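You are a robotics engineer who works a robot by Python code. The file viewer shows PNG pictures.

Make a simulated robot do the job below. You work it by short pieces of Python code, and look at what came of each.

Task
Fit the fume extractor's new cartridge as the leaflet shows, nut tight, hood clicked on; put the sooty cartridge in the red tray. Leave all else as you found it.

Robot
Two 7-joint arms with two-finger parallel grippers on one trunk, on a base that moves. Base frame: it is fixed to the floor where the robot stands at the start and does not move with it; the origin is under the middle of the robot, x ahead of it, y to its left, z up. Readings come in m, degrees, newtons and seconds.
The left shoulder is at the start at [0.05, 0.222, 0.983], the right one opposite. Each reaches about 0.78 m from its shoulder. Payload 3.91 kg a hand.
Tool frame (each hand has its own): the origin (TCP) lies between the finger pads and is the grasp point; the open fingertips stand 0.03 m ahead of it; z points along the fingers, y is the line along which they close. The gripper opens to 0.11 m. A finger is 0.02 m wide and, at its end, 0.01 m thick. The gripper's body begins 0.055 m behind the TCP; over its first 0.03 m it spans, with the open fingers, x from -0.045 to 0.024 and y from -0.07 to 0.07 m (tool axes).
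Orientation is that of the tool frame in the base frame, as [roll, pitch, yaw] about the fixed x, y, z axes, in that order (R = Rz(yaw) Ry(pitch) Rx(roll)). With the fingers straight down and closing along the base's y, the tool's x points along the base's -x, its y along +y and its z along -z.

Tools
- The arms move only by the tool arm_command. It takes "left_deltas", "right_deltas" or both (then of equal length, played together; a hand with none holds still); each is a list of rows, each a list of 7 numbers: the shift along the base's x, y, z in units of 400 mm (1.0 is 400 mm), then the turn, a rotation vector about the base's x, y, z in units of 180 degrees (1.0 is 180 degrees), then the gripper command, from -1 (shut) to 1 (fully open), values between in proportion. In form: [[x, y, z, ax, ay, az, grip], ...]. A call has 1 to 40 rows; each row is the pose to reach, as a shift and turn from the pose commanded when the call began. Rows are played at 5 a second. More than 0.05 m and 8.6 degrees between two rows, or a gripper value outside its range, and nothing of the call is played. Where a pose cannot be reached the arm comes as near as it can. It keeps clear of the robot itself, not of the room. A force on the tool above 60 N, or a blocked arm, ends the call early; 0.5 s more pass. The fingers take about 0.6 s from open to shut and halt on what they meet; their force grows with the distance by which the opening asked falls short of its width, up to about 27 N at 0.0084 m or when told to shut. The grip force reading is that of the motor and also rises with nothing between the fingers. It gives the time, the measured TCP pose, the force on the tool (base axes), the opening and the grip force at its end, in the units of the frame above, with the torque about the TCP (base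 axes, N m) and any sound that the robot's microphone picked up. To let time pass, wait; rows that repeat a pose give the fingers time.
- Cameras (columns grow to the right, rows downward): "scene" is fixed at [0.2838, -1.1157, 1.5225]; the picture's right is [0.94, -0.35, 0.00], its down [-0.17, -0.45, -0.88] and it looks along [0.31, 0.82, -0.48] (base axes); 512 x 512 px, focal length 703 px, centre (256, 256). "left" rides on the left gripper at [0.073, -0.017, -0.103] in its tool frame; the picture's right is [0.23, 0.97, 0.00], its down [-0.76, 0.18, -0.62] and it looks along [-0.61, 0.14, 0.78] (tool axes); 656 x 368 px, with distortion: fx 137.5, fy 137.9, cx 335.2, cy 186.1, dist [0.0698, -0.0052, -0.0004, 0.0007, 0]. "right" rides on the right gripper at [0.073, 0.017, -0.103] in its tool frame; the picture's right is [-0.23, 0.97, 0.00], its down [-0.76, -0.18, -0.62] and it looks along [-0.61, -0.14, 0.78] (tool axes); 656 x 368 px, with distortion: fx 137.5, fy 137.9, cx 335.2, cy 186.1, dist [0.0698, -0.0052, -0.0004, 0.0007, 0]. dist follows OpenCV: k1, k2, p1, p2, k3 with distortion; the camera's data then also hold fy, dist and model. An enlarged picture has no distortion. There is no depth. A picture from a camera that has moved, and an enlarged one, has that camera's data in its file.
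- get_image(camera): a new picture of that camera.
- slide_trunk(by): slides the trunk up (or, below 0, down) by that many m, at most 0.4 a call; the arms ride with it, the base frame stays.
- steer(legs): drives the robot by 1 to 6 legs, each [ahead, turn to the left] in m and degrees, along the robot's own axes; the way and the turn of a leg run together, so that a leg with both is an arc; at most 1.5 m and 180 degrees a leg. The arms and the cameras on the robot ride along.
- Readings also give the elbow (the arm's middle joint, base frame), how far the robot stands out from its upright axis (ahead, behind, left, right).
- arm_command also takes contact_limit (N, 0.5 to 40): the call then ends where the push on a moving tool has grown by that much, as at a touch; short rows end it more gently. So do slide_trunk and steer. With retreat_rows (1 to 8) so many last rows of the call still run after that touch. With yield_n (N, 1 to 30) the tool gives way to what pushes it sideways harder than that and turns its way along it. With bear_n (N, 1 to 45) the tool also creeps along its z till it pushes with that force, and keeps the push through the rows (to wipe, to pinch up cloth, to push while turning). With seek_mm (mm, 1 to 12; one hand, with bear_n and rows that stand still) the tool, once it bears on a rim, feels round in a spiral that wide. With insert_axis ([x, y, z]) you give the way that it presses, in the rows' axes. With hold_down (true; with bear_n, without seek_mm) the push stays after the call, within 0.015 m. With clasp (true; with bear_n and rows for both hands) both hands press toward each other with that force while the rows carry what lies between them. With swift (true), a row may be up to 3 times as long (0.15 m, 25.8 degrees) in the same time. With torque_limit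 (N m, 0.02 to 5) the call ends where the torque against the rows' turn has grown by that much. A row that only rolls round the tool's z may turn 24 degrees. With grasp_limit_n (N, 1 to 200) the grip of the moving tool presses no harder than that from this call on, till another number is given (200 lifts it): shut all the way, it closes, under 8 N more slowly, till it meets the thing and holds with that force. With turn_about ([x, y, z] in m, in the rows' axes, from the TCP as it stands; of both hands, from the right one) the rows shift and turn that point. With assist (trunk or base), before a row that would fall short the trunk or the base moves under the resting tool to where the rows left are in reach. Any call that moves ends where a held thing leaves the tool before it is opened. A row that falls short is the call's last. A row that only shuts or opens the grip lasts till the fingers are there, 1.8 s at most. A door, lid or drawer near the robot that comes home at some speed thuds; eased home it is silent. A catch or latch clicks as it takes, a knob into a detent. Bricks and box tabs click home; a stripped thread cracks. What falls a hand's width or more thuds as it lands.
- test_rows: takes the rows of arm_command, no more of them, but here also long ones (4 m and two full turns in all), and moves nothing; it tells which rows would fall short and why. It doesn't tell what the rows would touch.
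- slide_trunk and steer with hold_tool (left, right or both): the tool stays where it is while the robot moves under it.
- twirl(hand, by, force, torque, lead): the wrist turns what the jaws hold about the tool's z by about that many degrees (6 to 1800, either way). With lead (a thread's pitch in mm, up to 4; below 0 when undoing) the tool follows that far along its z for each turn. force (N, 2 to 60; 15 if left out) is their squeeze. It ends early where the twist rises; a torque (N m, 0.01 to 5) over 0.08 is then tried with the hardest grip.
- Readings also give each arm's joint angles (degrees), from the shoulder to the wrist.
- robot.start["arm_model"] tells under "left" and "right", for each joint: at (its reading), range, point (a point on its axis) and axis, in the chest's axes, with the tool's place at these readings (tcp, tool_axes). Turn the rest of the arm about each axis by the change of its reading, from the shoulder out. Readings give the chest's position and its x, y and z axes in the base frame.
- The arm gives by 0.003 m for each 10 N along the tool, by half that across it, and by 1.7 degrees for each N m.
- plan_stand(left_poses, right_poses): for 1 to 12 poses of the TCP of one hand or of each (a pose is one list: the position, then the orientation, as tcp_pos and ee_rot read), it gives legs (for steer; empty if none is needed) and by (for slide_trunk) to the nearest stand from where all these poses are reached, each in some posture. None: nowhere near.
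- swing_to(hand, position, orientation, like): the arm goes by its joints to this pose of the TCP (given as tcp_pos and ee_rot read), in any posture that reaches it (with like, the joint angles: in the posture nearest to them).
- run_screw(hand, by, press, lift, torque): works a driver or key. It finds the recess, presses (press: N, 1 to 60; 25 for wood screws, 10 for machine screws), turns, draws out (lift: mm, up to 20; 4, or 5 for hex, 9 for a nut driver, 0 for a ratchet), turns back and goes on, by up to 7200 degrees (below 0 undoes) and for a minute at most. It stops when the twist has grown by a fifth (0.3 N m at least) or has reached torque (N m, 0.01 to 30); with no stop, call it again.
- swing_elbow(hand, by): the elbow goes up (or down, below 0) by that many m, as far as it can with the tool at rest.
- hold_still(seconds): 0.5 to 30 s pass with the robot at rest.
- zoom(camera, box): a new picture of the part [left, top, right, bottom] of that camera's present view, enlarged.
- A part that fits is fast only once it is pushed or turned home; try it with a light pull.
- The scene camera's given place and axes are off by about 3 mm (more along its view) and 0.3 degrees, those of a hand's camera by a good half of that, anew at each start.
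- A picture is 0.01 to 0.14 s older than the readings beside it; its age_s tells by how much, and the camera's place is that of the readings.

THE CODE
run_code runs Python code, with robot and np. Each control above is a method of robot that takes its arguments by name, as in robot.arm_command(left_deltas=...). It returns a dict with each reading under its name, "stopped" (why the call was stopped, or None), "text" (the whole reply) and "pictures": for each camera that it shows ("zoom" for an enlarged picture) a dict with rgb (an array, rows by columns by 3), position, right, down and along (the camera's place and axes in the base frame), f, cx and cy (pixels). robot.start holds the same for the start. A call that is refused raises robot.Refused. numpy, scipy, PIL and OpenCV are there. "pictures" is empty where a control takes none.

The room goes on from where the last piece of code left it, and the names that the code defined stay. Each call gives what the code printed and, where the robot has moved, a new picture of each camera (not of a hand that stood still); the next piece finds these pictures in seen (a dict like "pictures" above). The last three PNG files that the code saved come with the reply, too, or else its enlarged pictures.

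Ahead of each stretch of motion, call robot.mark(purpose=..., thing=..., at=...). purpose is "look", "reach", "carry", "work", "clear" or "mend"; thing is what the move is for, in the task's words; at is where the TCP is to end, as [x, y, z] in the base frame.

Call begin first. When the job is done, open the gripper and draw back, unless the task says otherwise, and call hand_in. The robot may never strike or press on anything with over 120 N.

Request:
begin()

```text
The code runs in /workdir/runs/start0.
t: 0.0
left_tcp_pos: [0.274, 0.0536, 1.1305]
left_ee_rot: [-179.9, 0.1, 180.0]
left_ft_force: [-0.4, -0.5, 0.4]
left_wrist_torque: [0.01, -0.01, 0.03]
left_grip_width: 0.1101
left_grasp_force: 0.0
left_joint angles: [133.4, 20.1, -72.9, 91.2, -43.8, 115.2, -91.5]
left_elbow: [0.2577, 0.308, 1.1833]
right_tcp_pos: [0.3185, -0.2471, 1.1073]
right_ee_rot: [179.8, 0.0, 179.9]
right_ft_force: [0.8, -0.4, -0.1]
right_wrist_torque: [-0.03, -0.01, -0.01]
right_grip_width: 0.1099
right_grasp_force: 0.0
right_joint angles: [-8.5, 137.8, 44.7, 98.1, -36.5, 104.8, -140.9]
right_elbow: [0.0963, -0.4116, 1.2083]
trunk travel left (down, up): [-0.225, 0.257]
robot x, y, heading: [0.0005, -0.0027, 0.1]
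stands out: [0.366, 0.293, 0.372, 0.487]
chest position: [-0.0001, 0.0007, 0.9836]
chest axes: [[1.0, 0.0, 0.0], [0.0, 1.0, 0.0], [0.0, 0.0, 1.0]]
at 0 s; pictures: scene, right, left
```

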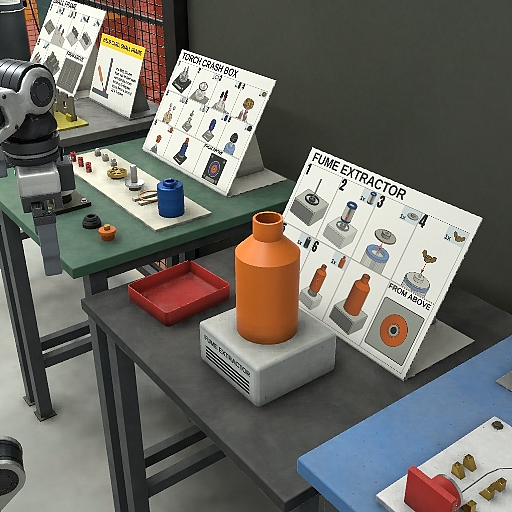

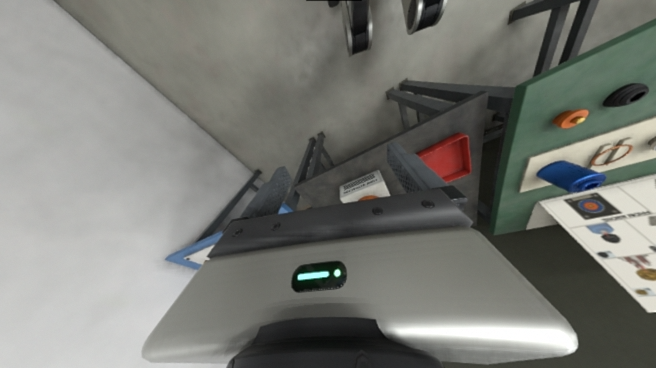

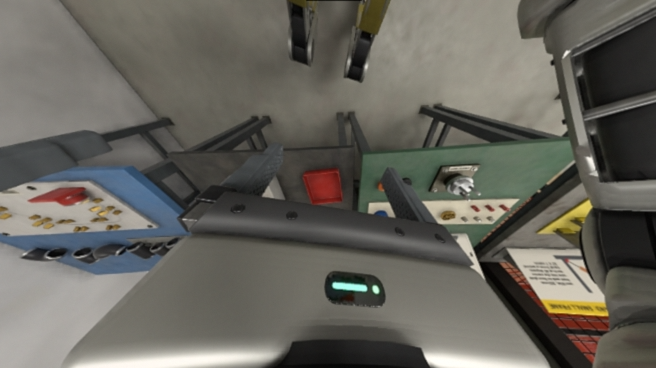

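```python
from PIL import Image
import json
def save(p,name):
    Image.fromarray(np.asarray(p['rgb']).astype(np.uint8)).save(name)
z1=robot.zoom(camera='scene',box=[275,140,485,350])
save(z1['pictures']['zoom'],'z1.png')
z2=robot.zoom(camera='scene',box=[285,230,455,400])
save(z2['pictures']['zoom'],'z2.png')
z3=robot.zoom(camera='scene',box=[100,190,360,450])
save(z3['pictures']['zoom'],'z3.png')
print(z1['text'])
print({k:(v if k!='rgb' else v.shape) for k,v in z1['pictures']['zoom'].items()})
print(robot.start.keys())
print(robot.start['arm_model'])
for c,p in robot.start['pictures'].items():
    print(c,{k:(v if k!='rgb' else v.shape) for k,v in p.items()})
```

```text
2.44 times; it has an f, cx and cy of its own
{'position': array([ 0.2838, -1.1157,  1.5225]), 'right': array([ 0.9363, -0.3511,  0.    ]), 'down': array([-0.1677, -0.4471, -0.8786]), 'along': array([ 0.3085,  0.8227, -0.4775]), 'f': 1714.8, 'cx': -46.3, 'cy': 282.8, 'age_s': 0.105, 'rgb': (512, 512, 3)}
dict_keys(['stopped', 'text', 't', 'left_tcp_pos', 'left_ee_rot', 'left_ft_force', 'left_wrist_torque', 'left_grip_width', 'left_grasp_force', 'left_joint angles', 'left_elbow', 'right_tcp_pos', 'right_ee_rot', 'right_ft_force', 'right_wrist_torque', 'right_grip_width', 'right_grasp_force', 'right_joint angles', 'right_elbow', 'trunk travel left (down, up)', 'robot x, y, heading', 'stands out', 'chest position', 'chest axes', 'pictures', 'arm_model'])
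{'left': {'at': [133.36, 20.14, -72.9, 91.19, -43.81, 115.16, -91.47], 'range': [[-66.0, 170.0], [-23.0, 147.0], [-147.0, 147.0], [2.0, 144.0], [-164.0, 164.0], [-115.0, 115.0], [-172.0, 172.0]], 'point': [[0.05, 0.1578, 0.0], [0.05, 0.2222, 0.0], [0.1109, 0.253, 0.0576], [0.2539, 0.3067, 0.2006], [0.2697, 0.2299, 0.253], [0.2742, 0.0528, 0.3364], [0.2743, 0.0527, 0.2814]], 'axis': [[0.0, -1.0, 0.0], [-0.6866, 0.0, 0.7271], [-0.6826, -0.3443, -0.6446], [0.7298, -0.276, -0.6255], [-0.0232, 0.9043, -0.4262], [0.9997, 0.0262, 0.0011], [-0.0011, 0.0011, 1.0]], 'slides': [False, False, False, False, False, False, False], 'tcp': [0.2745, 0.0526, 0.1464], 'tool_axes': [[-1.0, -0.0005, -0.0011], [-0.0005, 1.0, -0.0011], [0.0011, -0.0011, -1.0]]}, 'right': {'at': [-8.45, 137.78, 44.69, 98.12, -36.52, 104.78, -140.85], 'range': [[-66.0, 170.0], [-23.0, 147.0], [-147.0, 147.0], [2.0, 144.0], [-164.0, 164.0], [-115.0, 115.0], [-172.0, 172.0]], 'point': [[0.05, -0.1578, 0.0], [0.05, -0.2222, 0.0], [0.0597, -0.2822, 0.0654], [0.0978, -0.4118, 0.2252], [0.1713, -0.3674, 0.2644], [0.3181, -0.2478, 0.3145], [0.3181, -0.2478, 0.2595]], 'axis': [[0.0, -1.0, 0.0], [-0.9891, 0.0, 0.147], [0.1088, -0.672, 0.7325], [-0.6254, 0.5264, 0.5759], [0.7495, 0.6105, 0.256], [-0.6317, 0.7752, 0.0008], [0.0002, 0.0012, -1.0]], 'slides': [False, False, False, False, False, False, False], 'tcp': [0.3181, -0.2476, 0.1245], 'tool_axes': [[-1.0, -0.0005, -0.0002], [-0.0005, 1.0, 0.0012], [0.0002, 0.0012, -1.0]]}}
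scene {'position': array([ 0.2838, -1.1157,  1.5225]), 'right': array([ 0.9363, -0.3511,  0.    ]), 'down': array([-0.1677, -0.4471, -0.8786]), 'along': array([ 0.3085,  0.8227, -0.4775]), 'f': 703.4, 'cx': 256.0, 'cy': 256.0, 'age_s': 0.105, 'rgb': (512, 512, 3)}
right {'position': array([ 0.245 , -0.2305,  1.2111]), 'right': array([2.277e-01, 9.737e-01, 8.000e-04]), 'down': array([ 0.7619, -0.1787,  0.6225]), 'along': array([ 0.6063, -0.1412, -0.7826]), 'f': 137.5, 'cx': 335.2, 'cy': 186.1, 'fy': 137.9, 'dist': array([ 0.0698, -0.0052, -0.0004,  0.0007,  0.    ]), 'model': 'radial', 'age_s': 0.103, 'rgb': (368, 656, 3)}
left {'position': array([0.201, 0.034, 1.233]), 'right': array([-0.2287,  0.9735, -0.0013]), 'down': array([0.7601, 0.1795, 0.6246]), 'along': array([ 0.6082,  0.1419, -0.7809]), 'f': 137.5, 'cx': 335.2, 'cy': 186.1, 'fy': 137.9, 'dist': array([ 0.0698, -0.0052, -0.0004,  0.0007,  0.    ]), 'model': 'radial', 'age_s': 0.095, 'rgb': (368, 656, 3)}
at 0 s; pictures: z1.png, z2.png, z3.png
```

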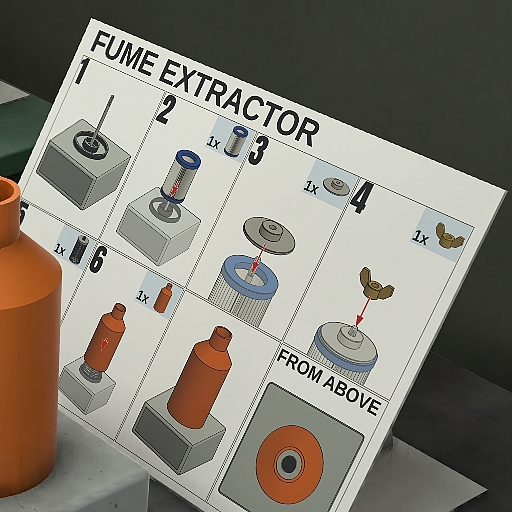

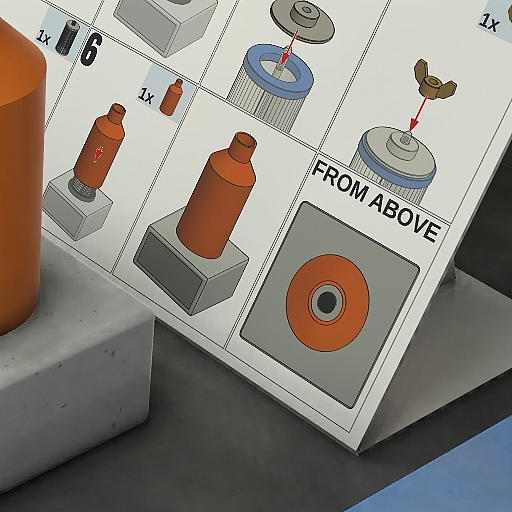

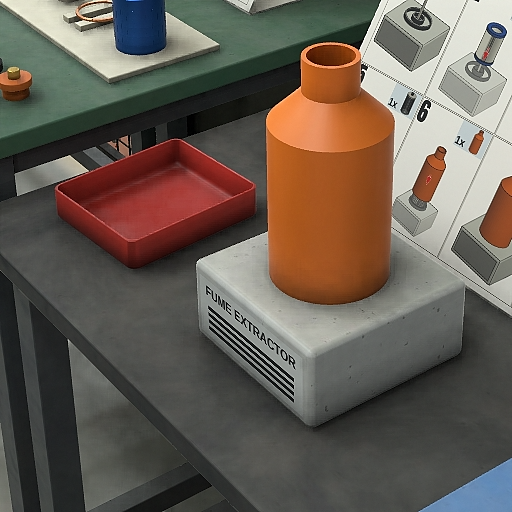

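```python
def zoom(cam,box,name=None):
    z=robot.zoom(camera=cam,box=box)
    p=z['pictures']['zoom']
    if name: save(p,name)
    return p
a=zoom('scene',[280,160,370,250],'z1.png')
b=zoom('scene',[280,225,370,315],'z2.png')
c=zoom('scene',[355,190,475,310],'z3.png')
```

```text
at 0 s; pictures: z1.png, z2.png, z3.png
```

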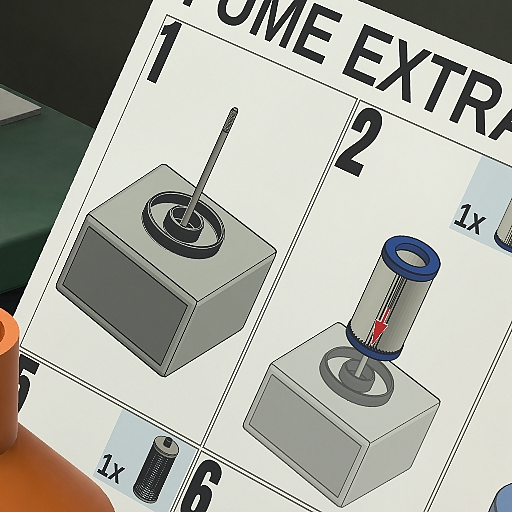

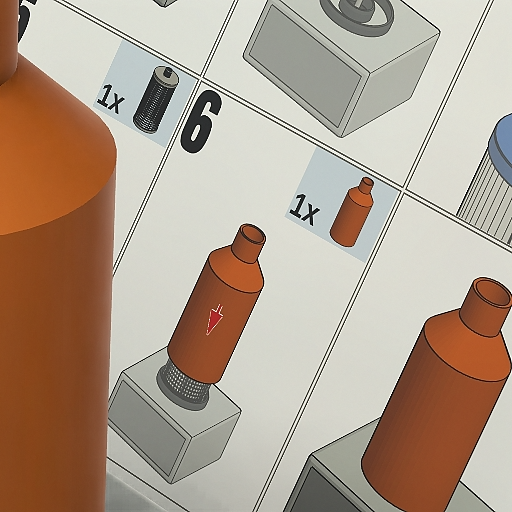

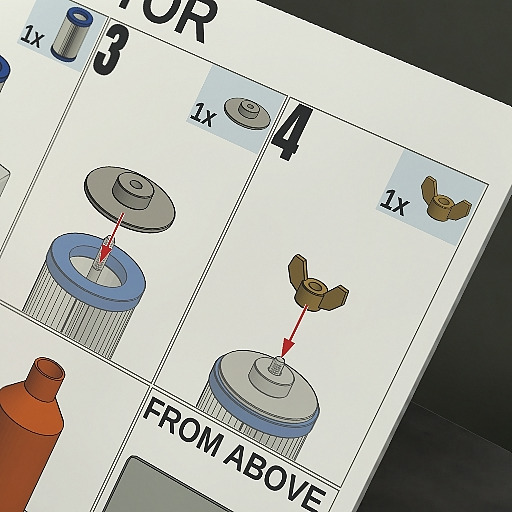

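```python
a=zoom('right',[290,100,490,230],'z1.png')
b=zoom('left',[160,120,400,240],'z2.png')
c=zoom('scene',[0,100,280,330],'z3.png')
```

```text
at 0 s; pictures: z1.png, z2.png, z3.png
```

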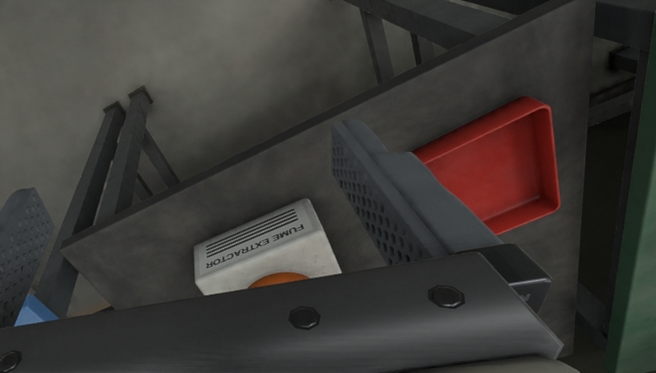

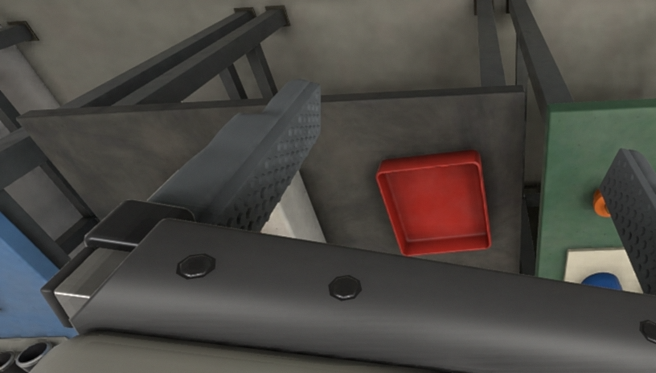

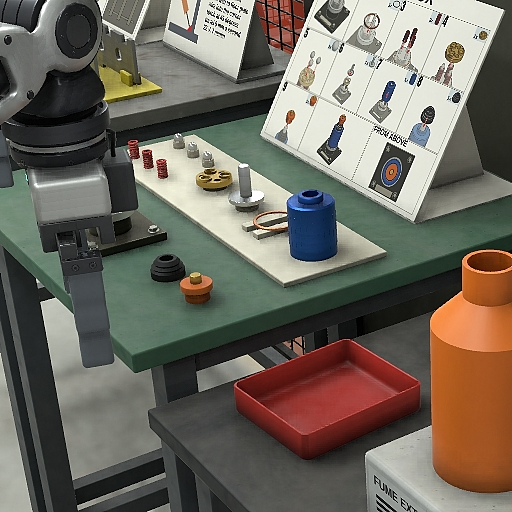

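```python
import cv2
from scipy.spatial.transform import Rotation as Rot
np.set_printoptions(precision=4,suppress=True)
def ray(p,u,v):
    f=p['f']; fy=p.get('fy',f)
    if 'dist' in p and p['dist'] is not None:
        K=np.array([[f,0,p['cx']],[0,fy,p['cy']],[0,0,1]])
        xy=cv2.undistortPointsIter(np.array([[[u,v]]],float),K,np.array(p['dist'],float),None,None,(cv2.TERM_CRITERIA_COUNT|cv2.TERM_CRITERIA_EPS,100,1e-9))[0,0]
    else:
        xy=np.array([(u-p['cx'])/f,(v-p['cy'])/fy])
    d=xy[0]*np.array(p['right'])+xy[1]*np.array(p['down'])+np.array(p['along'])
    return np.array(p['position'],float),d/np.linalg.norm(d)
def onz(p,u,v,z):
    o,d=ray(p,u,v); return o+d*(z-o[2])/d[2]
def tri(*obs):
    A=np.zeros((3,3));b=np.zeros(3);rs=[]
    for p,u,v in obs:
        o,d=ray(p,u,v);M=np.eye(3)-np.outer(d,d);A+=M;b+=M@o;rs.append((o,M))
    x=np.linalg.solve(A,b)
    return x,[round(float(np.linalg.norm(M@(x-o))),4) for o,M in rs]
def proj(p,X):
    X=np.atleast_2d(np.array(X,float))-np.array(p['position'])
    c=np.stack([X@p['right'],X@p['down'],X@p['along']],1)
    f=p['f']; fy=p.get('fy',f)
    if 'dist' in p and p['dist'] is not None:
        K=np.array([[f,0,p['cx']],[0,fy,p['cy']],[0,0,1]])
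        return cv2.projectPoints(c,np.zeros(3),np.zeros(3),K,np.array(p['dist'],float))[0][:,0]
    return np.stack([p['cx']+f*c[:,0]/c[:,2],p['cy']+fy*c[:,1]/c[:,2]],1)
S3=z3['pictures']['zoom']
R0,L0,S0b=a,b,c
# tray top corners
print('tray near-left', tri((S3,56,187),(L0,479,152),(R0,548,98)))
print('tray near-right', tri((S3,131,245),(L0,377,162)))
print('tray far-left', tri((S3,175,140),(L0,491,250),(R0,558,207)))
print('tray far-right', tri((S3,256,187),(L0,402,256)))
print('table corner', tri((S0b,149,410),(L0,524,91)))
print('base top near-left', tri((S3,197,262),(R0,323,232)))
print('base top near-right', tri((S3,308,355),(R0,195,277)))
print('base bottom near-right', tri((S3,313,426),(R0,195,243)))
print('base bottom near-left', tri((S3,199,332),(R0,308,198)))
```

```text
tray near-left (array([0.4656, 0.1052, 0.7945]), [0.0061, 0.0061, 0.0032])
tray near-right (array([ 0.5114, -0.0194,  0.7922]), [0.0052, 0.0052])
tray far-left (array([0.6134, 0.1595, 0.7992]), [0.0037, 0.0066, 0.0059])
tray far-right (array([0.6601, 0.0332, 0.8018]), [0.0016, 0.0016])
table corner (array([0.3784, 0.1425, 0.765 ]), [0.0007, 0.0007])
base top near-left (array([ 0.5481, -0.1367,  0.8427]), [0.0002, 0.0002])
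base top near-right (array([ 0.5911, -0.2922,  0.8386]), [0.0033, 0.0033])
base bottom near-right (array([ 0.5958, -0.2912,  0.764 ]), [0.0033, 0.0033])
base bottom near-left (array([ 0.5482, -0.136 ,  0.7678]), [0.0016, 0.0016])
at 0 s; pictures: none, as the robot has not moved
```

```python
for z in (0.84,):
    pts=[onz(S3,197,262,z),onz(S3,309,355,z),onz(S3,465,282,z)]
    print(pts, (pts[0]+pts[2])/2)
    print('hood front',onz(S3,329,304,z),onz(S3,269,275,z),onz(S3,389,275,z))
c0=(pts[0]+pts[2])/2
for h in (0.84,1.0,1.02,1.05,1.07,1.08,1.1):
    print(h,proj(S3,[c0[0],c0[1],h]))
sc=robot.start['pictures']['scene']
for uv in [(82,300),(298,508),(512,300),(405,380),(474,342),(270,300)]:
    print(uv,onz(sc,*uv,0.765))
for uv in [(298,462),(512,337)]:
    print(uv,onz(sc,*uv,0.85))
print(onz(R0,62,243,0.765), onz(L0,18,112,0.765))
a=zoom('scene',[215,200,335,320],'z1.png')
b=zoom('scene',[190,290,340,440],'z2.png')
c=zoom('left',[0,100,330,290],'z3.png')
H1=a;H2=b
```

```text
[array([ 0.5489, -0.1331,  0.84  ]), array([ 0.5946, -0.2908,  0.84  ]), array([ 0.7556, -0.2433,  0.84  ])] [ 0.6523 -0.1882  0.84  ]
hood front [ 0.6346 -0.2322  0.84  ] [ 0.6015 -0.1742  0.84  ] [ 0.6988 -0.2107  0.84  ]
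0.84 [[329.4929 271.8343]]
1.0 [[331.0051 108.5705]]
1.02 [[331.2087  86.5918]]
1.05 [[331.5207  52.9097]]
1.07 [[331.7332  29.9644]]
1.08 [[331.8409  18.3407]]
1.1 [[332.0591  -5.2154]]
(82, 300) [0.3783 0.1385 0.765 ]
(298, 508) [ 0.5748 -0.5023  0.765 ]
(512, 300) [ 1.1925 -0.1669  0.765 ]
(405, 380) [ 0.8555 -0.3137  0.765 ]
(474, 342) [ 1.0326 -0.262   0.765 ]
(270, 300) [0.7343 0.005  0.765 ]
(298, 462) [ 0.5724 -0.5018  0.85  ]
(512, 337) [ 1.0159 -0.3679  0.85  ]
[ 0.5485 -0.4726  0.765 ] [ 0.5529 -0.4734  0.765 ]
at 0 s; pictures: z1.png, z2.png, z3.png
```

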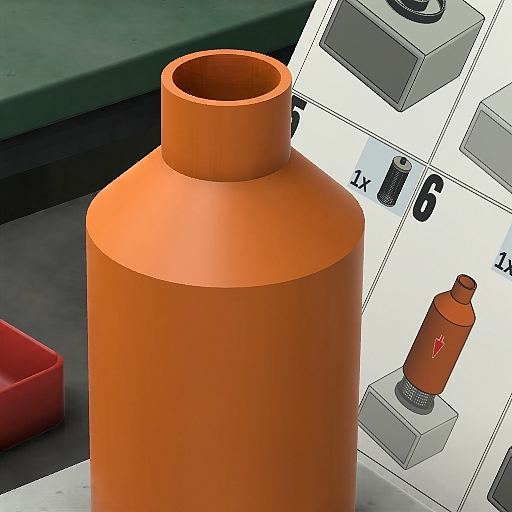

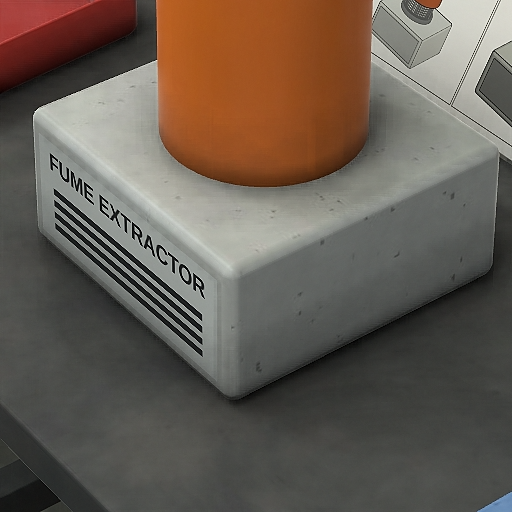

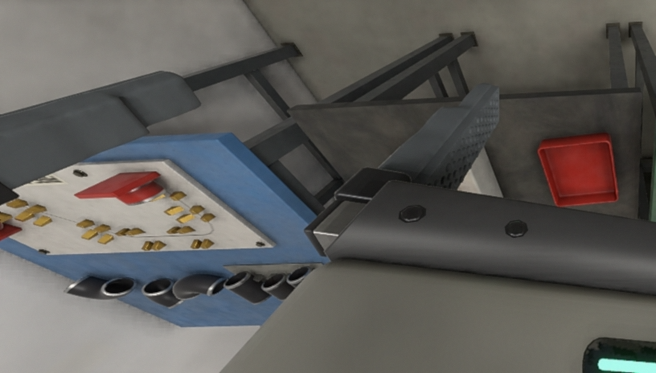

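```python
Lp=robot.start['pictures']['left'];Rp=robot.start['pictures']['right']
a=zoom('left',[240,0,480,135],'z1.png')
b=zoom('right',[290,0,620,185],'z2.png')
print('wheel',onz(Lp,300,62,0.0),onz(Lp,356,80,0.0),onz(Rp,358,54,0),onz(Rp,420,32,0))
print('legs',[onz(Lp,*uv,0) for uv in [(340,114),(352,114),(425,108),(438,106),(265,119),(254,118)]])
print('green corner',tri((S0b,133,357),(L0,548,110)))
print('blue corner',tri((sc,298,460),(c,232,133)))
down=[180,0,180]
print(robot.plan_stand(right_poses=[[0.65,-0.19,1.03]+down,[0.65,-0.19,1.24]+down,[0.65,-0.19,0.93]+down,[0.56,0.07,0.88]+down,[0.70,-0.38,0.79]+down]))
print(robot.plan_stand(left_poses=[[0.65,-0.19,1.1]+down,[0.65,-0.19,0.93]+down,[0.56,0.07,0.88]+down,[0.75,0.03,0.87]+down],right_poses=[[0.65,-0.19,1.03]+down,[0.65,-0.19,1.24]+down,[0.65,-0.19,0.93]+down,[0.70,-0.38,0.79]+down]))
```

```text
wheel [ 0.2142 -0.1995  0.    ] [0.2131 0.1831 0.    ] [ 0.2011 -0.0748  0.    ] [0.2048 0.2752 0.    ]
legs [array([0.4364, 0.1269, 0.    ]), array([0.415 , 0.2202, 0.    ]), array([0.2609, 0.752 , 0.    ]), array([0.2312, 0.8367, 0.    ]), array([ 0.6174, -0.4536,  0.    ]), array([ 0.6319, -0.5365,  0.    ])]
green corner (array([0.3707, 0.1613, 0.8242]), [0.0007, 0.0007])
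blue corner (array([ 0.5713, -0.4975,  0.846 ]), [0.004, 0.004])
{'stopped': None, 'text': 'legs: [[0.0, -26.6], [0.1677, 0.0], [0.0, 56.6]]\nby: 0.2', 'legs': [[0.0, -26.6], [0.1677, 0.0], [0.0, 56.6]], 'by': 0.2, 'pictures': {}}
{'stopped': None, 'text': 'legs: [[0.0, -33.7], [0.2704, 0.0], [0.0, 33.7]]\nby: 0.2', 'legs': [[0.0, -33.7], [0.2704, 0.0], [0.0, 33.7]], 'by': 0.2, 'pictures': {}}
at 0 s; pictures: scene, z1.png, z2.png
```

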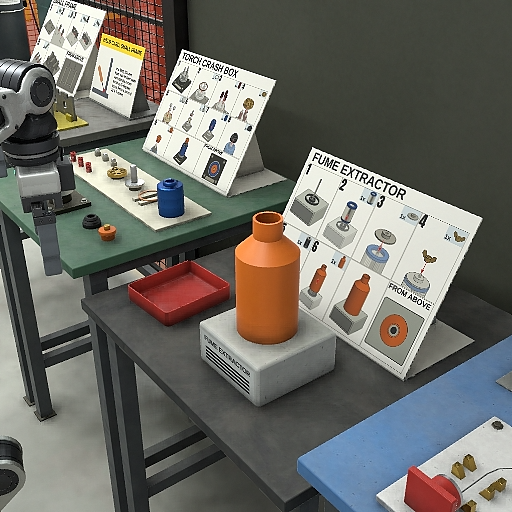

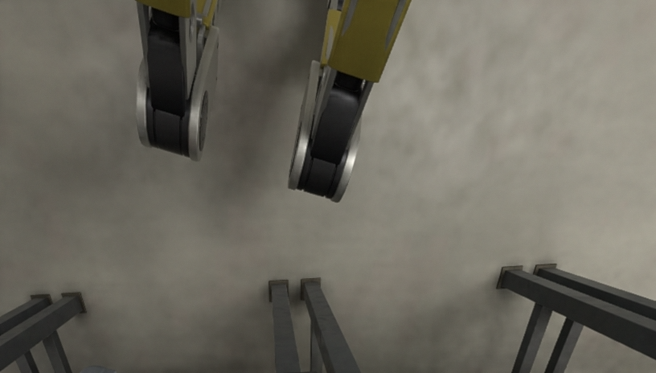

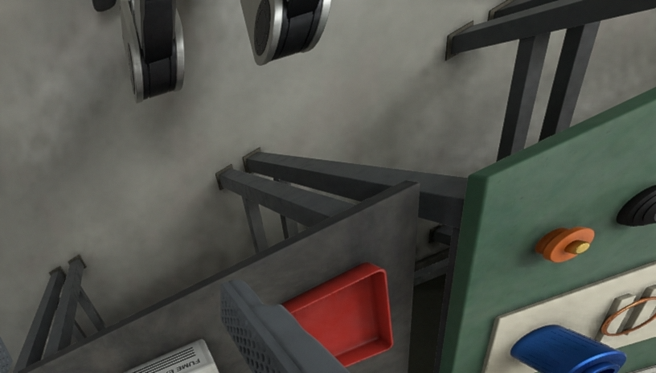

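```python
print('wall',[onz(Rp,*uv,0) for uv in [(100,38),(180,105),(255,167)]])
print('knees',tri((Lp,301,58),(Rp,359,49)),tri((Lp,356,75),(Rp,422,28)))
TH=np.radians(15.7)
N=np.array([np.cos(TH),np.sin(TH),0]);T=np.array([-np.sin(TH),np.cos(TH),0]);Z=np.array([0,0,1.])
def W(n,t,z): return n*N+t*T+z*Z
def NT(p): p=np.array(p); return np.array([p@N,p@T,p[2]])
print(W(0.12,-0.31,0), NT([0.65,-0.19,0]))
yaw=[180,0,-180+15.7]
lp=[list(W(*q))+yaw for q in [(0.575,-0.358,1.13),(0.575,-0.358,0.92),(0.56,-0.085,0.87),(0.68,-0.2,0.86),(0.68,-0.2,1.1)]]
rp=[list(W(*q))+yaw for q in [(0.575,-0.358,1.23),(0.575,-0.358,0.95),(0.64,-0.53,0.95),(0.64,-0.53,1.2),(0.48,-0.53,0.92)]]
print(robot.plan_stand(left_poses=lp,right_poses=rp))
```

```text
wall [array([-0.1406, -1.4886,  0.    ]), array([ 0.1983, -1.3741,  0.    ]), array([ 0.7663, -1.1697,  0.    ])]
knees (array([ 0.1996, -0.1206,  0.3953]), [0.003, 0.003]) (array([0.1998, 0.1361, 0.3446]), [0.0076, 0.0076])
[ 0.1994 -0.266   0.    ] [ 0.5743 -0.3588  0.    ]
{'stopped': None, 'text': 'legs: [[0.0, -45.0], [0.4243, 0.0], [0.0, 60.0]]\nby: 0.2', 'legs': [[0.0, -45.0], [0.4243, 0.0], [0.0, 60.0]], 'by': 0.2, 'pictures': {}}
at 0 s; pictures: scene
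```

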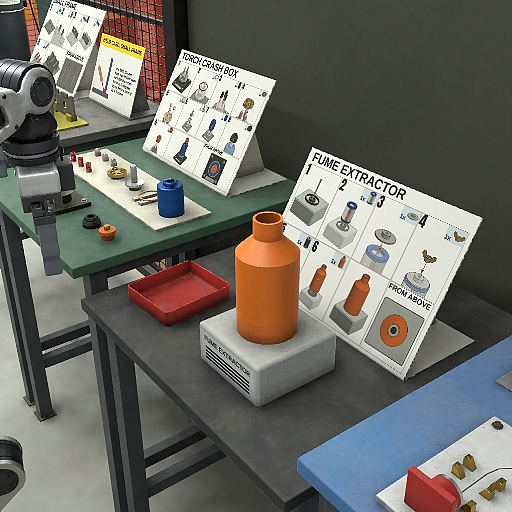

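```python
from scipy.optimize import least_squares
AM=robot.start['arm_model']
def fk(h,q):
    m=AM[h];R=np.eye(3);t=np.zeros(3);pts=[]
    for i in range(7):
        ax=np.array(m['axis'][i]);ax/=np.linalg.norm(ax);p=np.array(m['point'][i])
        pts.append(R@p+t)
        Ri=Rot.from_rotvec(ax*np.radians(q[i]-m['at'][i])).as_matrix()
        t=R@(p-Ri@p)+t;R=R@Ri
    return R@np.array(m['tcp'])+t,R@np.array(m['tool_axes']).T,pts
def ik(h,p,Rm,q0=None,n=6,margin=0):
    m=AM[h];rg=np.array(m['range']);best=None;rng=np.random.default_rng(0)
    for k in range(n):
        s=np.array(q0 if q0 is not None else m['at']) if k==0 else rg[:,0]+rng.random(7)*(rg[:,1]-rg[:,0])
        s=np.clip(s,rg[:,0]+margin+.1,rg[:,1]-margin-.1)
        def f(q):
            a,b,_=fk(h,q);return np.r_[a-p,0.2*Rot.from_matrix(b@Rm.T).as_rotvec()]
        r=least_squares(f,s,bounds=(rg[:,0]+margin,rg[:,1]-margin),max_nfev=60,x_scale=30)
        if best is None or r.cost<best.cost:best=r
        if best.cost<1e-8:break
    return np.round(best.x),round(float(np.sqrt(2*best.cost)),4)
RD=Rot.from_euler('xyz',[180,0,180],degrees=True).as_matrix()
for n0,t0,zc in [(0.12,-0.31,1.183),(0.16,-0.32,1.183)]:
    print(n0,t0,zc)
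    for h,qs in (('left',[(0.575,-0.358,1.13),(0.575,-0.358,0.92),(0.56,-0.085,0.87),(0.68,-0.2,0.86),(0.68,-0.2,1.1),(0.46,-0.2,0.785)]),('right',[(0.575,-0.358,1.23),(0.575,-0.358,0.95),(0.64,-0.53,0.95),(0.64,-0.53,1.2),(0.48,-0.53,0.92)])):
        for q in qs:
            print(h,q,ik(h,np.array(q)-[n0,t0,zc],RD,margin=3))
```

```text
0.12 -0.31 1.183
left (0.575, -0.358, 1.13) (array([ 108.,    2.,  -89.,   69.,  -74.,   98., -111.]), 0.0003)
left (0.575, -0.358, 0.92) (array([ 101.,   -3., -121.,   74.,  111.,  -64.,   69.]), 0.0)
left (0.56, -0.085, 0.87) (array([ 103.,   41., -132.,  100.,   95.,  -55.,   54.]), 0.0)
left (0.68, -0.2, 0.86) (array([  91.,   10., -125.,   55.,  113.,  -62.,   39.]), 0.0)
left (0.68, -0.2, 1.1) (array([ 124.,    6., -141.,   57.,  144.,  -78.,   29.]), 0.0)
left (0.46, -0.2, 0.785) (array([  88.,   24., -131.,  109.,   72.,  -51.,   91.]), 0.0)
right (0.575, -0.358, 1.23) (array([ 145.,    5., -133.,   71.,  153.,  -87.,   41.]), 0.0)
right (0.575, -0.358, 0.95) (array([ 104.,   16., -117.,   90.,  104.,  -68.,   68.]), 0.0002)
right (0.64, -0.53, 0.95) (array([ 116.,   26., -144.,   81.,  125.,  -57.,   33.]), 0.0)
right (0.64, -0.53, 1.2) (array([ 139.,  -20.,  144.,   65., -143.,  -88.,  -21.]), 0.0026)
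right (0.48, -0.53, 0.92) (array([ -53.,  143.,   27.,  122.,  -81.,   44., -115.]), 0.001)
0.16 -0.32 1.183
left (0.575, -0.358, 1.13) (array([  94.,    3.,  -69.,   82.,  -89.,  112., -100.]), 0.0)
left (0.575, -0.358, 0.92) (array([ 116.,  -10., -137.,   86.,  130.,  -47.,   68.]), 0.0)
left (0.56, -0.085, 0.87) (array([  75.,   55.,  -96.,  109., -104.,   76., -124.]), 0.0012)
left (0.68, -0.2, 0.86) (array([  87.,   21., -112.,   71.,   95.,  -67.,   50.]), 0.0)
left (0.68, -0.2, 1.1) (array([  99.,   24.,  -83.,   74.,  -85.,  102., -129.]), 0.0014)
left (0.46, -0.2, 0.785) (array([  89.,   25., -135.,  117.,   64.,  -51.,  101.]), 0.0)
right (0.575, -0.358, 1.23) (array([ -56.,  144.,   90.,  101.,  -60.,   89., -111.]), 0.0728)
right (0.575, -0.358, 0.95) (array([ -63.,  144.,   54.,  118.,  -80.,   49., -106.]), 0.0861)
right (0.64, -0.53, 0.95) (array([ 115.,   33., -136.,   93.,  113.,  -59.,   45.]), 0.0)
right (0.64, -0.53, 1.2) (array([ -54.,  144.,   73.,   79.,  -63.,  101., -139.]), 0.0)
right (0.48, -0.53, 0.92) (array([ -51.,  143.,   25.,  131.,  -87.,   42., -105.]), 0.0009)
at 0 s; pictures: none, as the robot has not moved
```

```python
def endpose(legs,x=0.0005,y=-0.0027,h=0.1):
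    h=np.radians(h)
    for d,a in legs:
        a=np.radians(a)
        ch=d if abs(a)<1e-9 else d*np.sin(a/2)/(a/2)
        x+=ch*np.cos(h+a/2);y+=ch*np.sin(h+a/2);h+=a
    return np.array([x,y,np.degrees(h)])
goal=W(0.15,-0.315,0)
mk=lambda v:[[0.05,v[0]],[v[1],0.0],[0.06,15.6-v[0]]]
r=least_squares(lambda v:endpose(mk(v))[:2]-goal[:2],[-55,0.25])
legs=[[round(float(x),4) for x in l] for l in mk(r.x)];print(legs,endpose(legs))
robot.mark(purpose='reach',thing='hood of the fume extractor',at=[float(x) for x in W(0.468,-0.562,1.307)])
r=robot.slide_trunk(by=0.2);print(r['stopped'])
r=robot.steer(legs=legs);print(r['text'])
```

```text
[[0.05, -58.1447], [0.2552, 0.0], [0.06, 73.7447]] [ 0.2296 -0.2626 15.7   ]
None
t: 10.8
left_tcp_pos: [0.477, -0.1364, 1.3292]
left_ee_rot: [-179.9, 0.1, -164.4]
left_ft_force: [-0.1, 0.9, 0.6]
left_wrist_torque: [0.02, 0.02, 0.05]
left_grip_width: 0.1101
left_grasp_force: 0.1
left_joint angles: [133.3, 20.0, -72.7, 91.0, -43.9, 115.4, -91.3]
left_elbow: [0.3916, 0.102, 1.3858]
right_tcp_pos: [0.5987, -0.4132, 1.3083]
right_ee_rot: [179.8, 0.1, -164.5]
right_ft_force: [0.1, 0.2, -0.8]
right_wrist_torque: [-0.01, -0.01, -0.01]
right_grip_width: 0.1099
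right_grasp_force: 0.0
right_joint angles: [-8.5, 137.8, 44.8, 97.9, -36.5, 104.9, -140.9]
right_elbow: [0.431, -0.6293, 1.4057]
trunk travel left (down, up): [-0.424, 0.058]
robot x, y, heading: [0.2275, -0.2584, 15.5]
stands out: [0.366, 0.293, 0.372, 0.486]
chest position: [0.227, -0.2601, 1.1823]
chest axes: [[0.9634, 0.2682, 0.0002], [-0.2682, 0.9634, 0.0001], [-0.0002, -0.0001, 1.0]]
at 11 s; pictures: scene, right, left
```

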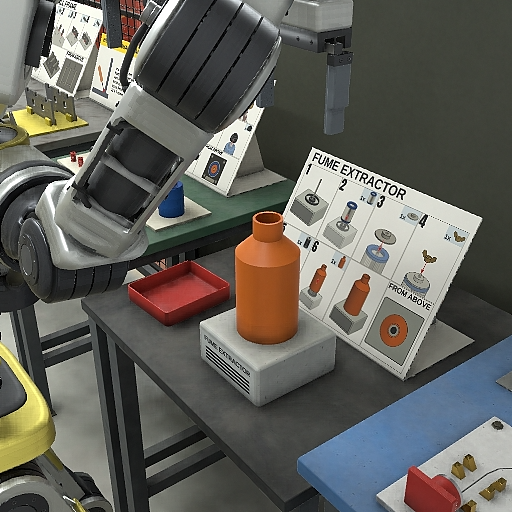

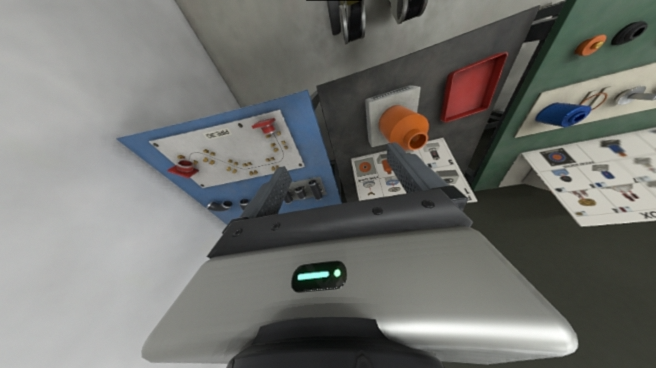

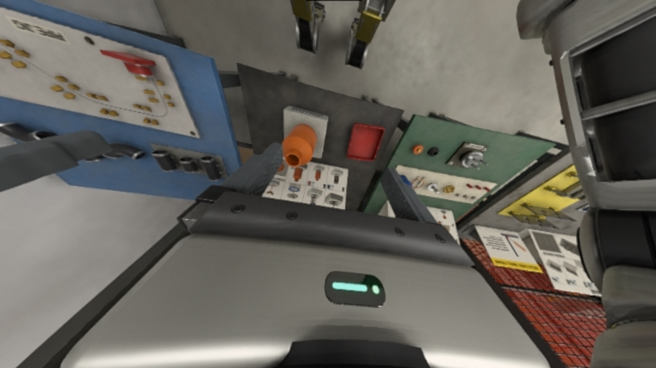

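```python
P1=dict(seen)
L1=zoom('left',[225,55,425,215],'z1.png')
R1=zoom('right',[310,10,560,210],'z2.png')
L1b=zoom('left',[255,150,365,212],'z3.png')
```

```text
at 11 s; pictures: z1.png, z2.png, z3.png
```

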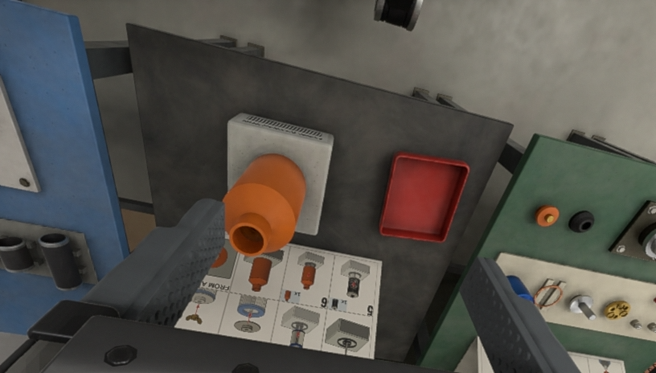

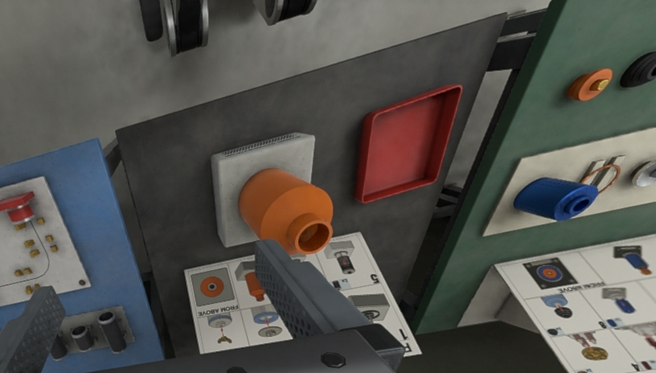

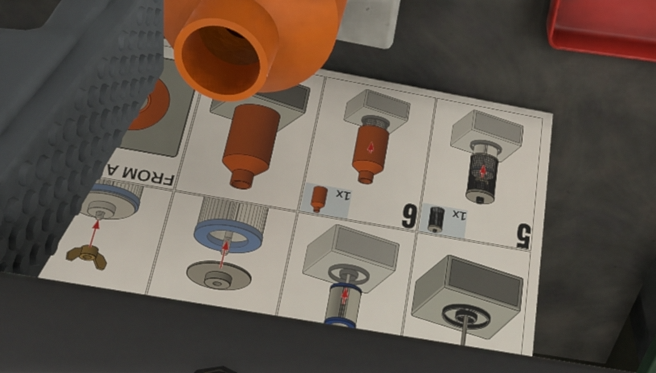

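```python
a=zoom('left',[0,0,280,200],'z1.png')
b=zoom('left',[380,100,620,330],'z2.png')
c=zoom('right',[110,70,370,240],'z3.png')
```

```text
at 11 s; pictures: z1.png, z2.png, z3.png
```

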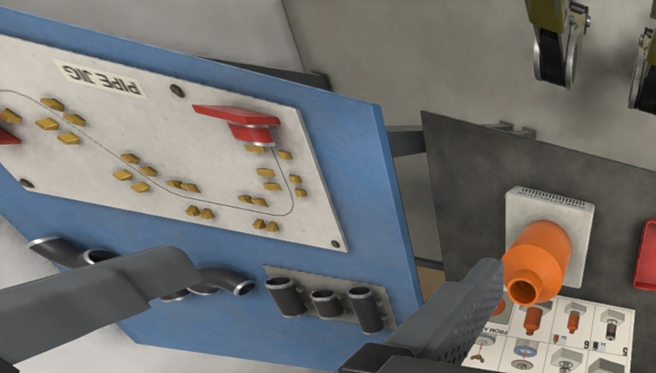

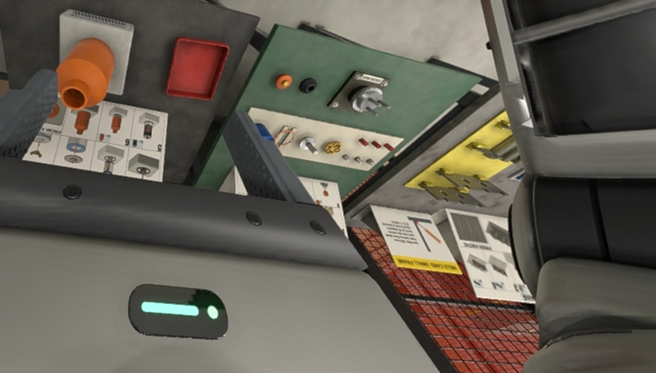

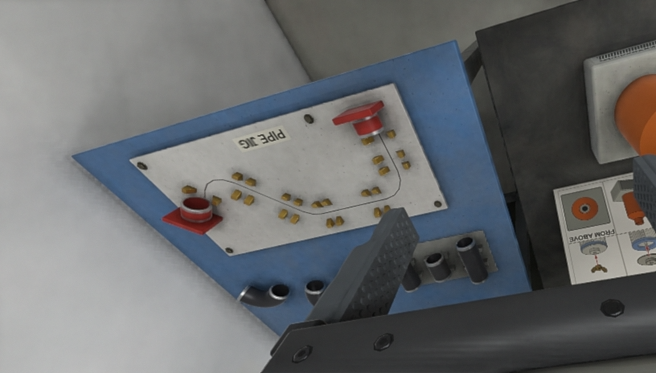

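```python
a=zoom('left',[225,110,335,172],'z1.png')
b=zoom('right',[330,110,480,210],'z2.png')
c=zoom('scene',[380,220,512,400],'z3.png')
```

```text
at 11 s; pictures: z1.png, z2.png, z3.png
```

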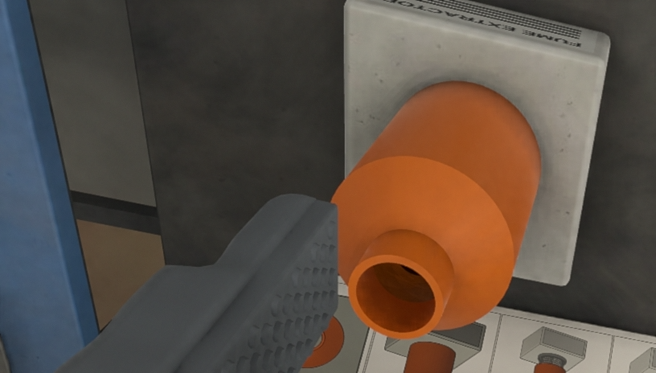

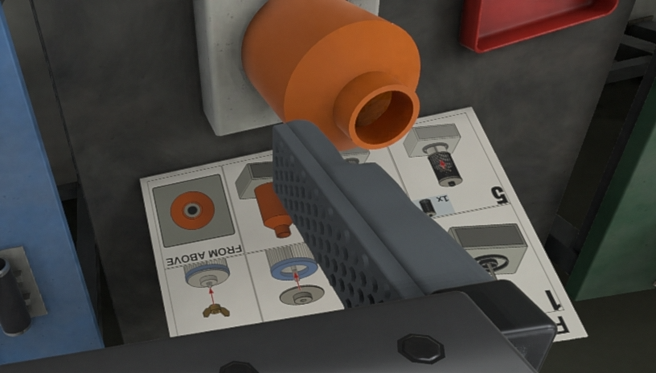

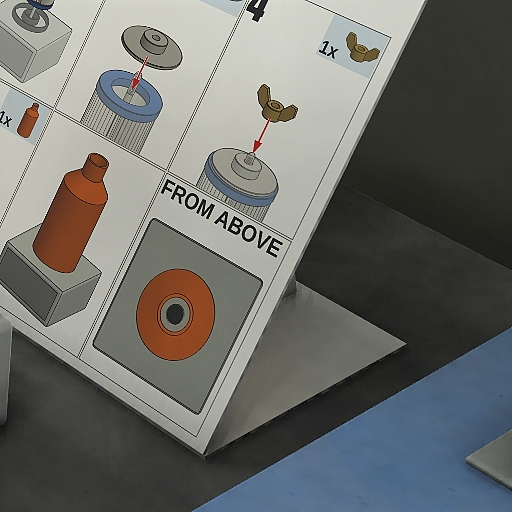

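```python
for z in (0,0.2,0.4,0.6):
    print(z,NT(onz(a,120,230,z)),NT(onz(a,85,222,z)),NT(onz(a,120,203,z)),NT(onz(a,110,315,z)))
print(NT(onz(c,345,187,0.765)),NT(onz(c,510,270,0.765)),NT(onz(c,405,345,0.765)),NT(onz(c,205,457,0.765)))
im=Image.fromarray(sc['rgb']).crop((0,0,200,200)).resize((800,800),Image.LANCZOS);im.save('z1.png')
im=Image.fromarray(Lp['rgb']).resize((1312,736),Image.LANCZOS);im.save('z2.png')
b=zoom('left',[440,130,640,340],'z3.png')
```

```text
0 [ 1.1788 -1.071  -0.    ] [ 1.1771 -1.1295  0.    ] [ 1.1255 -1.0631  0.    ] [ 1.3666 -1.1171  0.    ]
0.2 [ 1.0631 -0.9602  0.2   ] [ 1.0616 -1.0106  0.2   ] [ 1.0173 -0.9534  0.2   ] [ 1.2247 -0.9999  0.2   ]
0.4 [ 0.9474 -0.8495  0.4   ] [ 0.9462 -0.8916  0.4   ] [ 0.909  -0.8437  0.4   ] [ 1.0828 -0.8826  0.4   ]
0.6 [ 0.8317 -0.7387  0.6   ] [ 0.8307 -0.7727  0.6   ] [ 0.8008 -0.7341  0.6   ] [ 0.9409 -0.7654  0.6   ]
[ 1.0514 -0.3761  0.765 ] [ 1.0553 -0.5164  0.765 ] [ 0.9256 -0.5306  0.765 ] [ 0.7361 -0.5339  0.765 ]
at 11 s; pictures: z1.png, z2.png, z3.png
```

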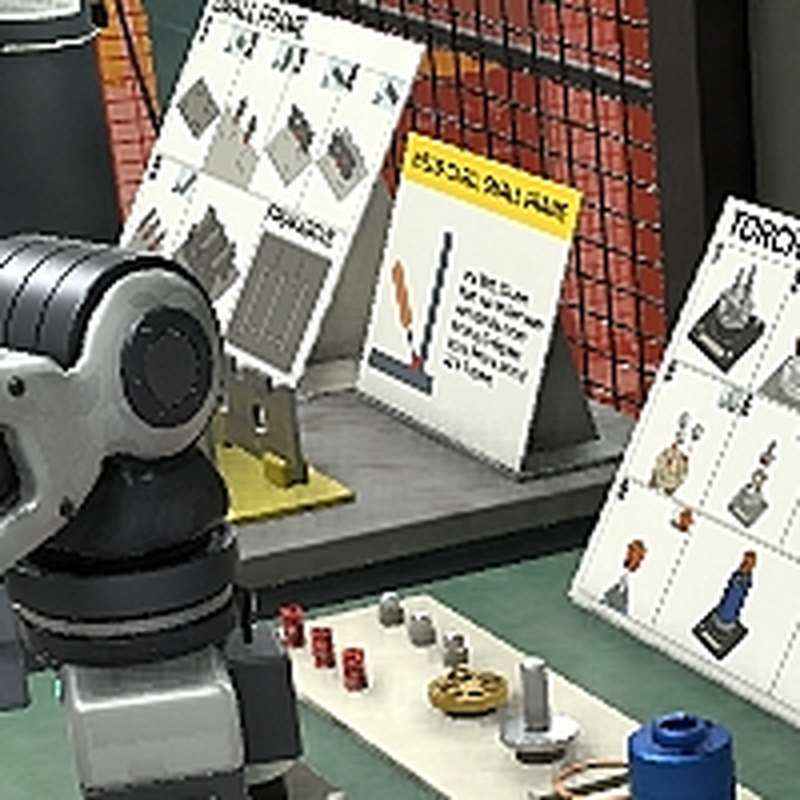

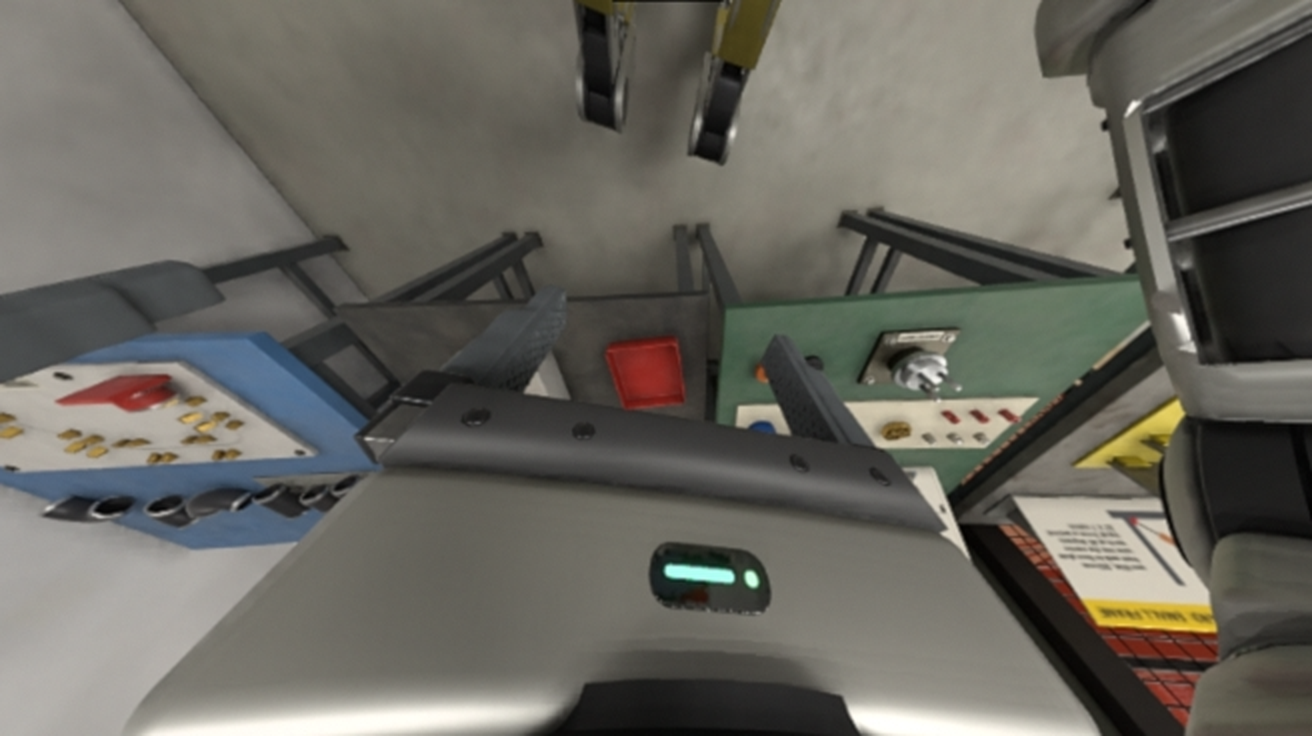

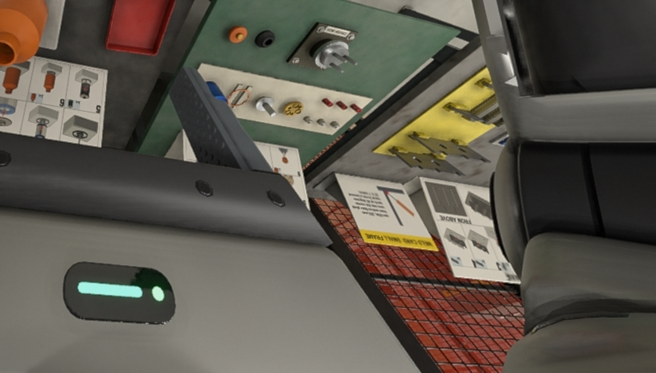

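```python
last=r
def chest(r): return np.array(r['chest position']),np.array(r['chest axes']).T
def toC(p,Rm,r=None):
    c,A=chest(r or last); return A.T@(np.array(p)-c),A.T@Rm
RZ=lambda d:Rot.from_euler('z',d,degrees=True).as_matrix()
RY=lambda d:Rot.from_euler('y',d,degrees=True).as_matrix()
RX=lambda d:Rot.from_euler('x',d,degrees=True).as_matrix()
def ori(yaw=0,pitch=0,roll=0): return RZ(15.7+yaw)@RY(-pitch)@RD@RZ(roll)
def eul(Rm): return [float(x) for x in Rot.from_matrix(Rm).as_euler('xyz',degrees=True)]
for pos in [(0.3,0.3,1.3),(0.2,0.4,1.25),(0.4,0.2,1.3)]:
  for yw,pt,rl in [(120,55,0),(120,90,180),(140,55,0),(100,55,0)]:
    print(pos,yw,pt,rl,ik('left',*toC(W(*pos),ori(yw,pt,rl)),q0=last['left_joint angles'],margin=3))
```

```text
(0.3, 0.3, 1.3) 120 55 0 (array([ 118.,   -5.,   67.,  106.,   45.,   50., -167.]), 0.0)
(0.3, 0.3, 1.3) 120 90 180 (array([ 103.,  -12.,   76.,  122., -158.,  -11., -133.]), 0.0)
(0.3, 0.3, 1.3) 140 55 0 (array([ 137.,   -3.,   91.,   94.,   -5.,   58., -115.]), 0.0001)
(0.3, 0.3, 1.3) 100 55 0 (array([ 167.,  -11.,  105.,  114.,  -24.,   26., -131.]), 0.0)
(0.2, 0.4, 1.25) 120 55 0 (array([  65.,  133.,  -51.,  101., -126.,  104.,  -99.]), 0.0)
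(0.2, 0.4, 1.25) 120 90 180 (array([ 54.,  29.,  67., 116., 121.,  49.,  -9.]), 0.0)
(0.2, 0.4, 1.25) 140 55 0 (array([  45.,  131.,  -47.,   89., -117.,  110.,  -83.]), 0.0)
(0.2, 0.4, 1.25) 100 55 0 (array([ 68., 144., -55., 107.,  62., -84.,  68.]), 0.0)
(0.4, 0.2, 1.3) 120 55 0 (array([  88.,   -7.,   38.,  104.,   62.,   87., -168.]), 0.0)
(0.4, 0.2, 1.3) 120 90 180 (array([ 50.,  20.,  13., 116.,  84.,  93.,  10.]), 0.0)
(0.4, 0.2, 1.3) 140 55 0 (array([ 135.,  -18.,  102.,   92.,   -5.,   75., -104.]), 0.0)
(0.4, 0.2, 1.3) 100 55 0 (array([ 19., 136.,  -1., 115., -93., 112., -74.]), 0.0)
at 11 s; pictures: none, as the robot has not moved
```

```python
q0=np.array(last['left_joint angles']);rg=np.array(AM['left']['range'])
def lookcost(q,hd,el):
    p,Rm,pts=fk('left',q)
    v=Rm@np.array([-np.sin(np.radians(15)),0,np.cos(np.radians(15))])
    w=np.array([np.cos(np.radians(el))*np.cos(np.radians(hd)),np.cos(np.radians(el))*np.sin(np.radians(hd)),np.sin(np.radians(el))])
    return np.r_[(v-w)*20,Rm[2,1]*6,(q-q0)/100,max(0,0.35-p[1])*30,max(0,0.05-p[2])*30]
rng=np.random.default_rng(1)
for hd in (110,130):
    res=[]
    for k in range(12):
        s=np.clip(q0+rng.normal(0,40,7)*(k>0),rg[:,0]+4,rg[:,1]-4)
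        o=least_squares(lookcost,s,args=(hd,-18),bounds=(rg[:,0]+3,rg[:,1]-3),x_scale=30,max_nfev=80)
        res.append((round(o.cost,2),tuple(np.round(o.x))))
    for cst,q in sorted(set(res))[:3]:
        p,Rm,pts=fk('left',q);print(hd,cst,np.array(q),p,Rm[:,2],Rm[:,0],pts[3],pts[5])
```

```text
110 0.48 [ 130.   30. -144.   57.  -97.  112.  -70.] [0.4942 0.4789 0.0493] [-0.29    0.7814 -0.5526] [ 0.1911 -0.5185 -0.8335] [0.2623 0.3609 0.157 ] [0.5493 0.3303 0.1542]
110 0.98 [112.  28. -30. 141.  75. 112. -72.] [0.0319 0.3451 0.2121] [-0.3454  0.9371 -0.051 ] [-0.0194  0.0472  0.9987] [0.2915 0.353  0.1163] [0.0975 0.1671 0.2218]
110 2.14 [162.  44. -34. 141.  71. 112.  62.] [-0.1301  0.3437  0.0896] [-0.2854  0.7824 -0.5536] [ 0.1662 -0.5284 -0.8325] [0.1028 0.4208 0.2161] [-0.0758  0.1951  0.1948]
130 0.65 [ 126.   43. -144.   37. -110.  112.  -81.] [0.4094 0.6371 0.0545] [-0.5349  0.6474 -0.5429] [ 0.3554 -0.4105 -0.8398] [0.242  0.4166 0.1195] [0.511  0.5141 0.1576]
130 0.97 [106.  38. -34. 121.  74. 112. -47.] [0.0827 0.3481 0.2728] [-0.6407  0.7658 -0.0557] [-0.0353  0.043   0.9984] [0.2775 0.3966 0.0825] [0.2044 0.2026 0.2834]
130 1.9 [ 83. 144. -78.   5. -51.  13. -47.] [-0.5262  0.7333  0.0522] [-0.6345  0.7715 -0.0471] [-0.017   0.047   0.9988] [-0.177   0.4129  0.032 ] [-0.4057  0.5867  0.0612]
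at 11 s; pictures: none, as the robot has not moved
```

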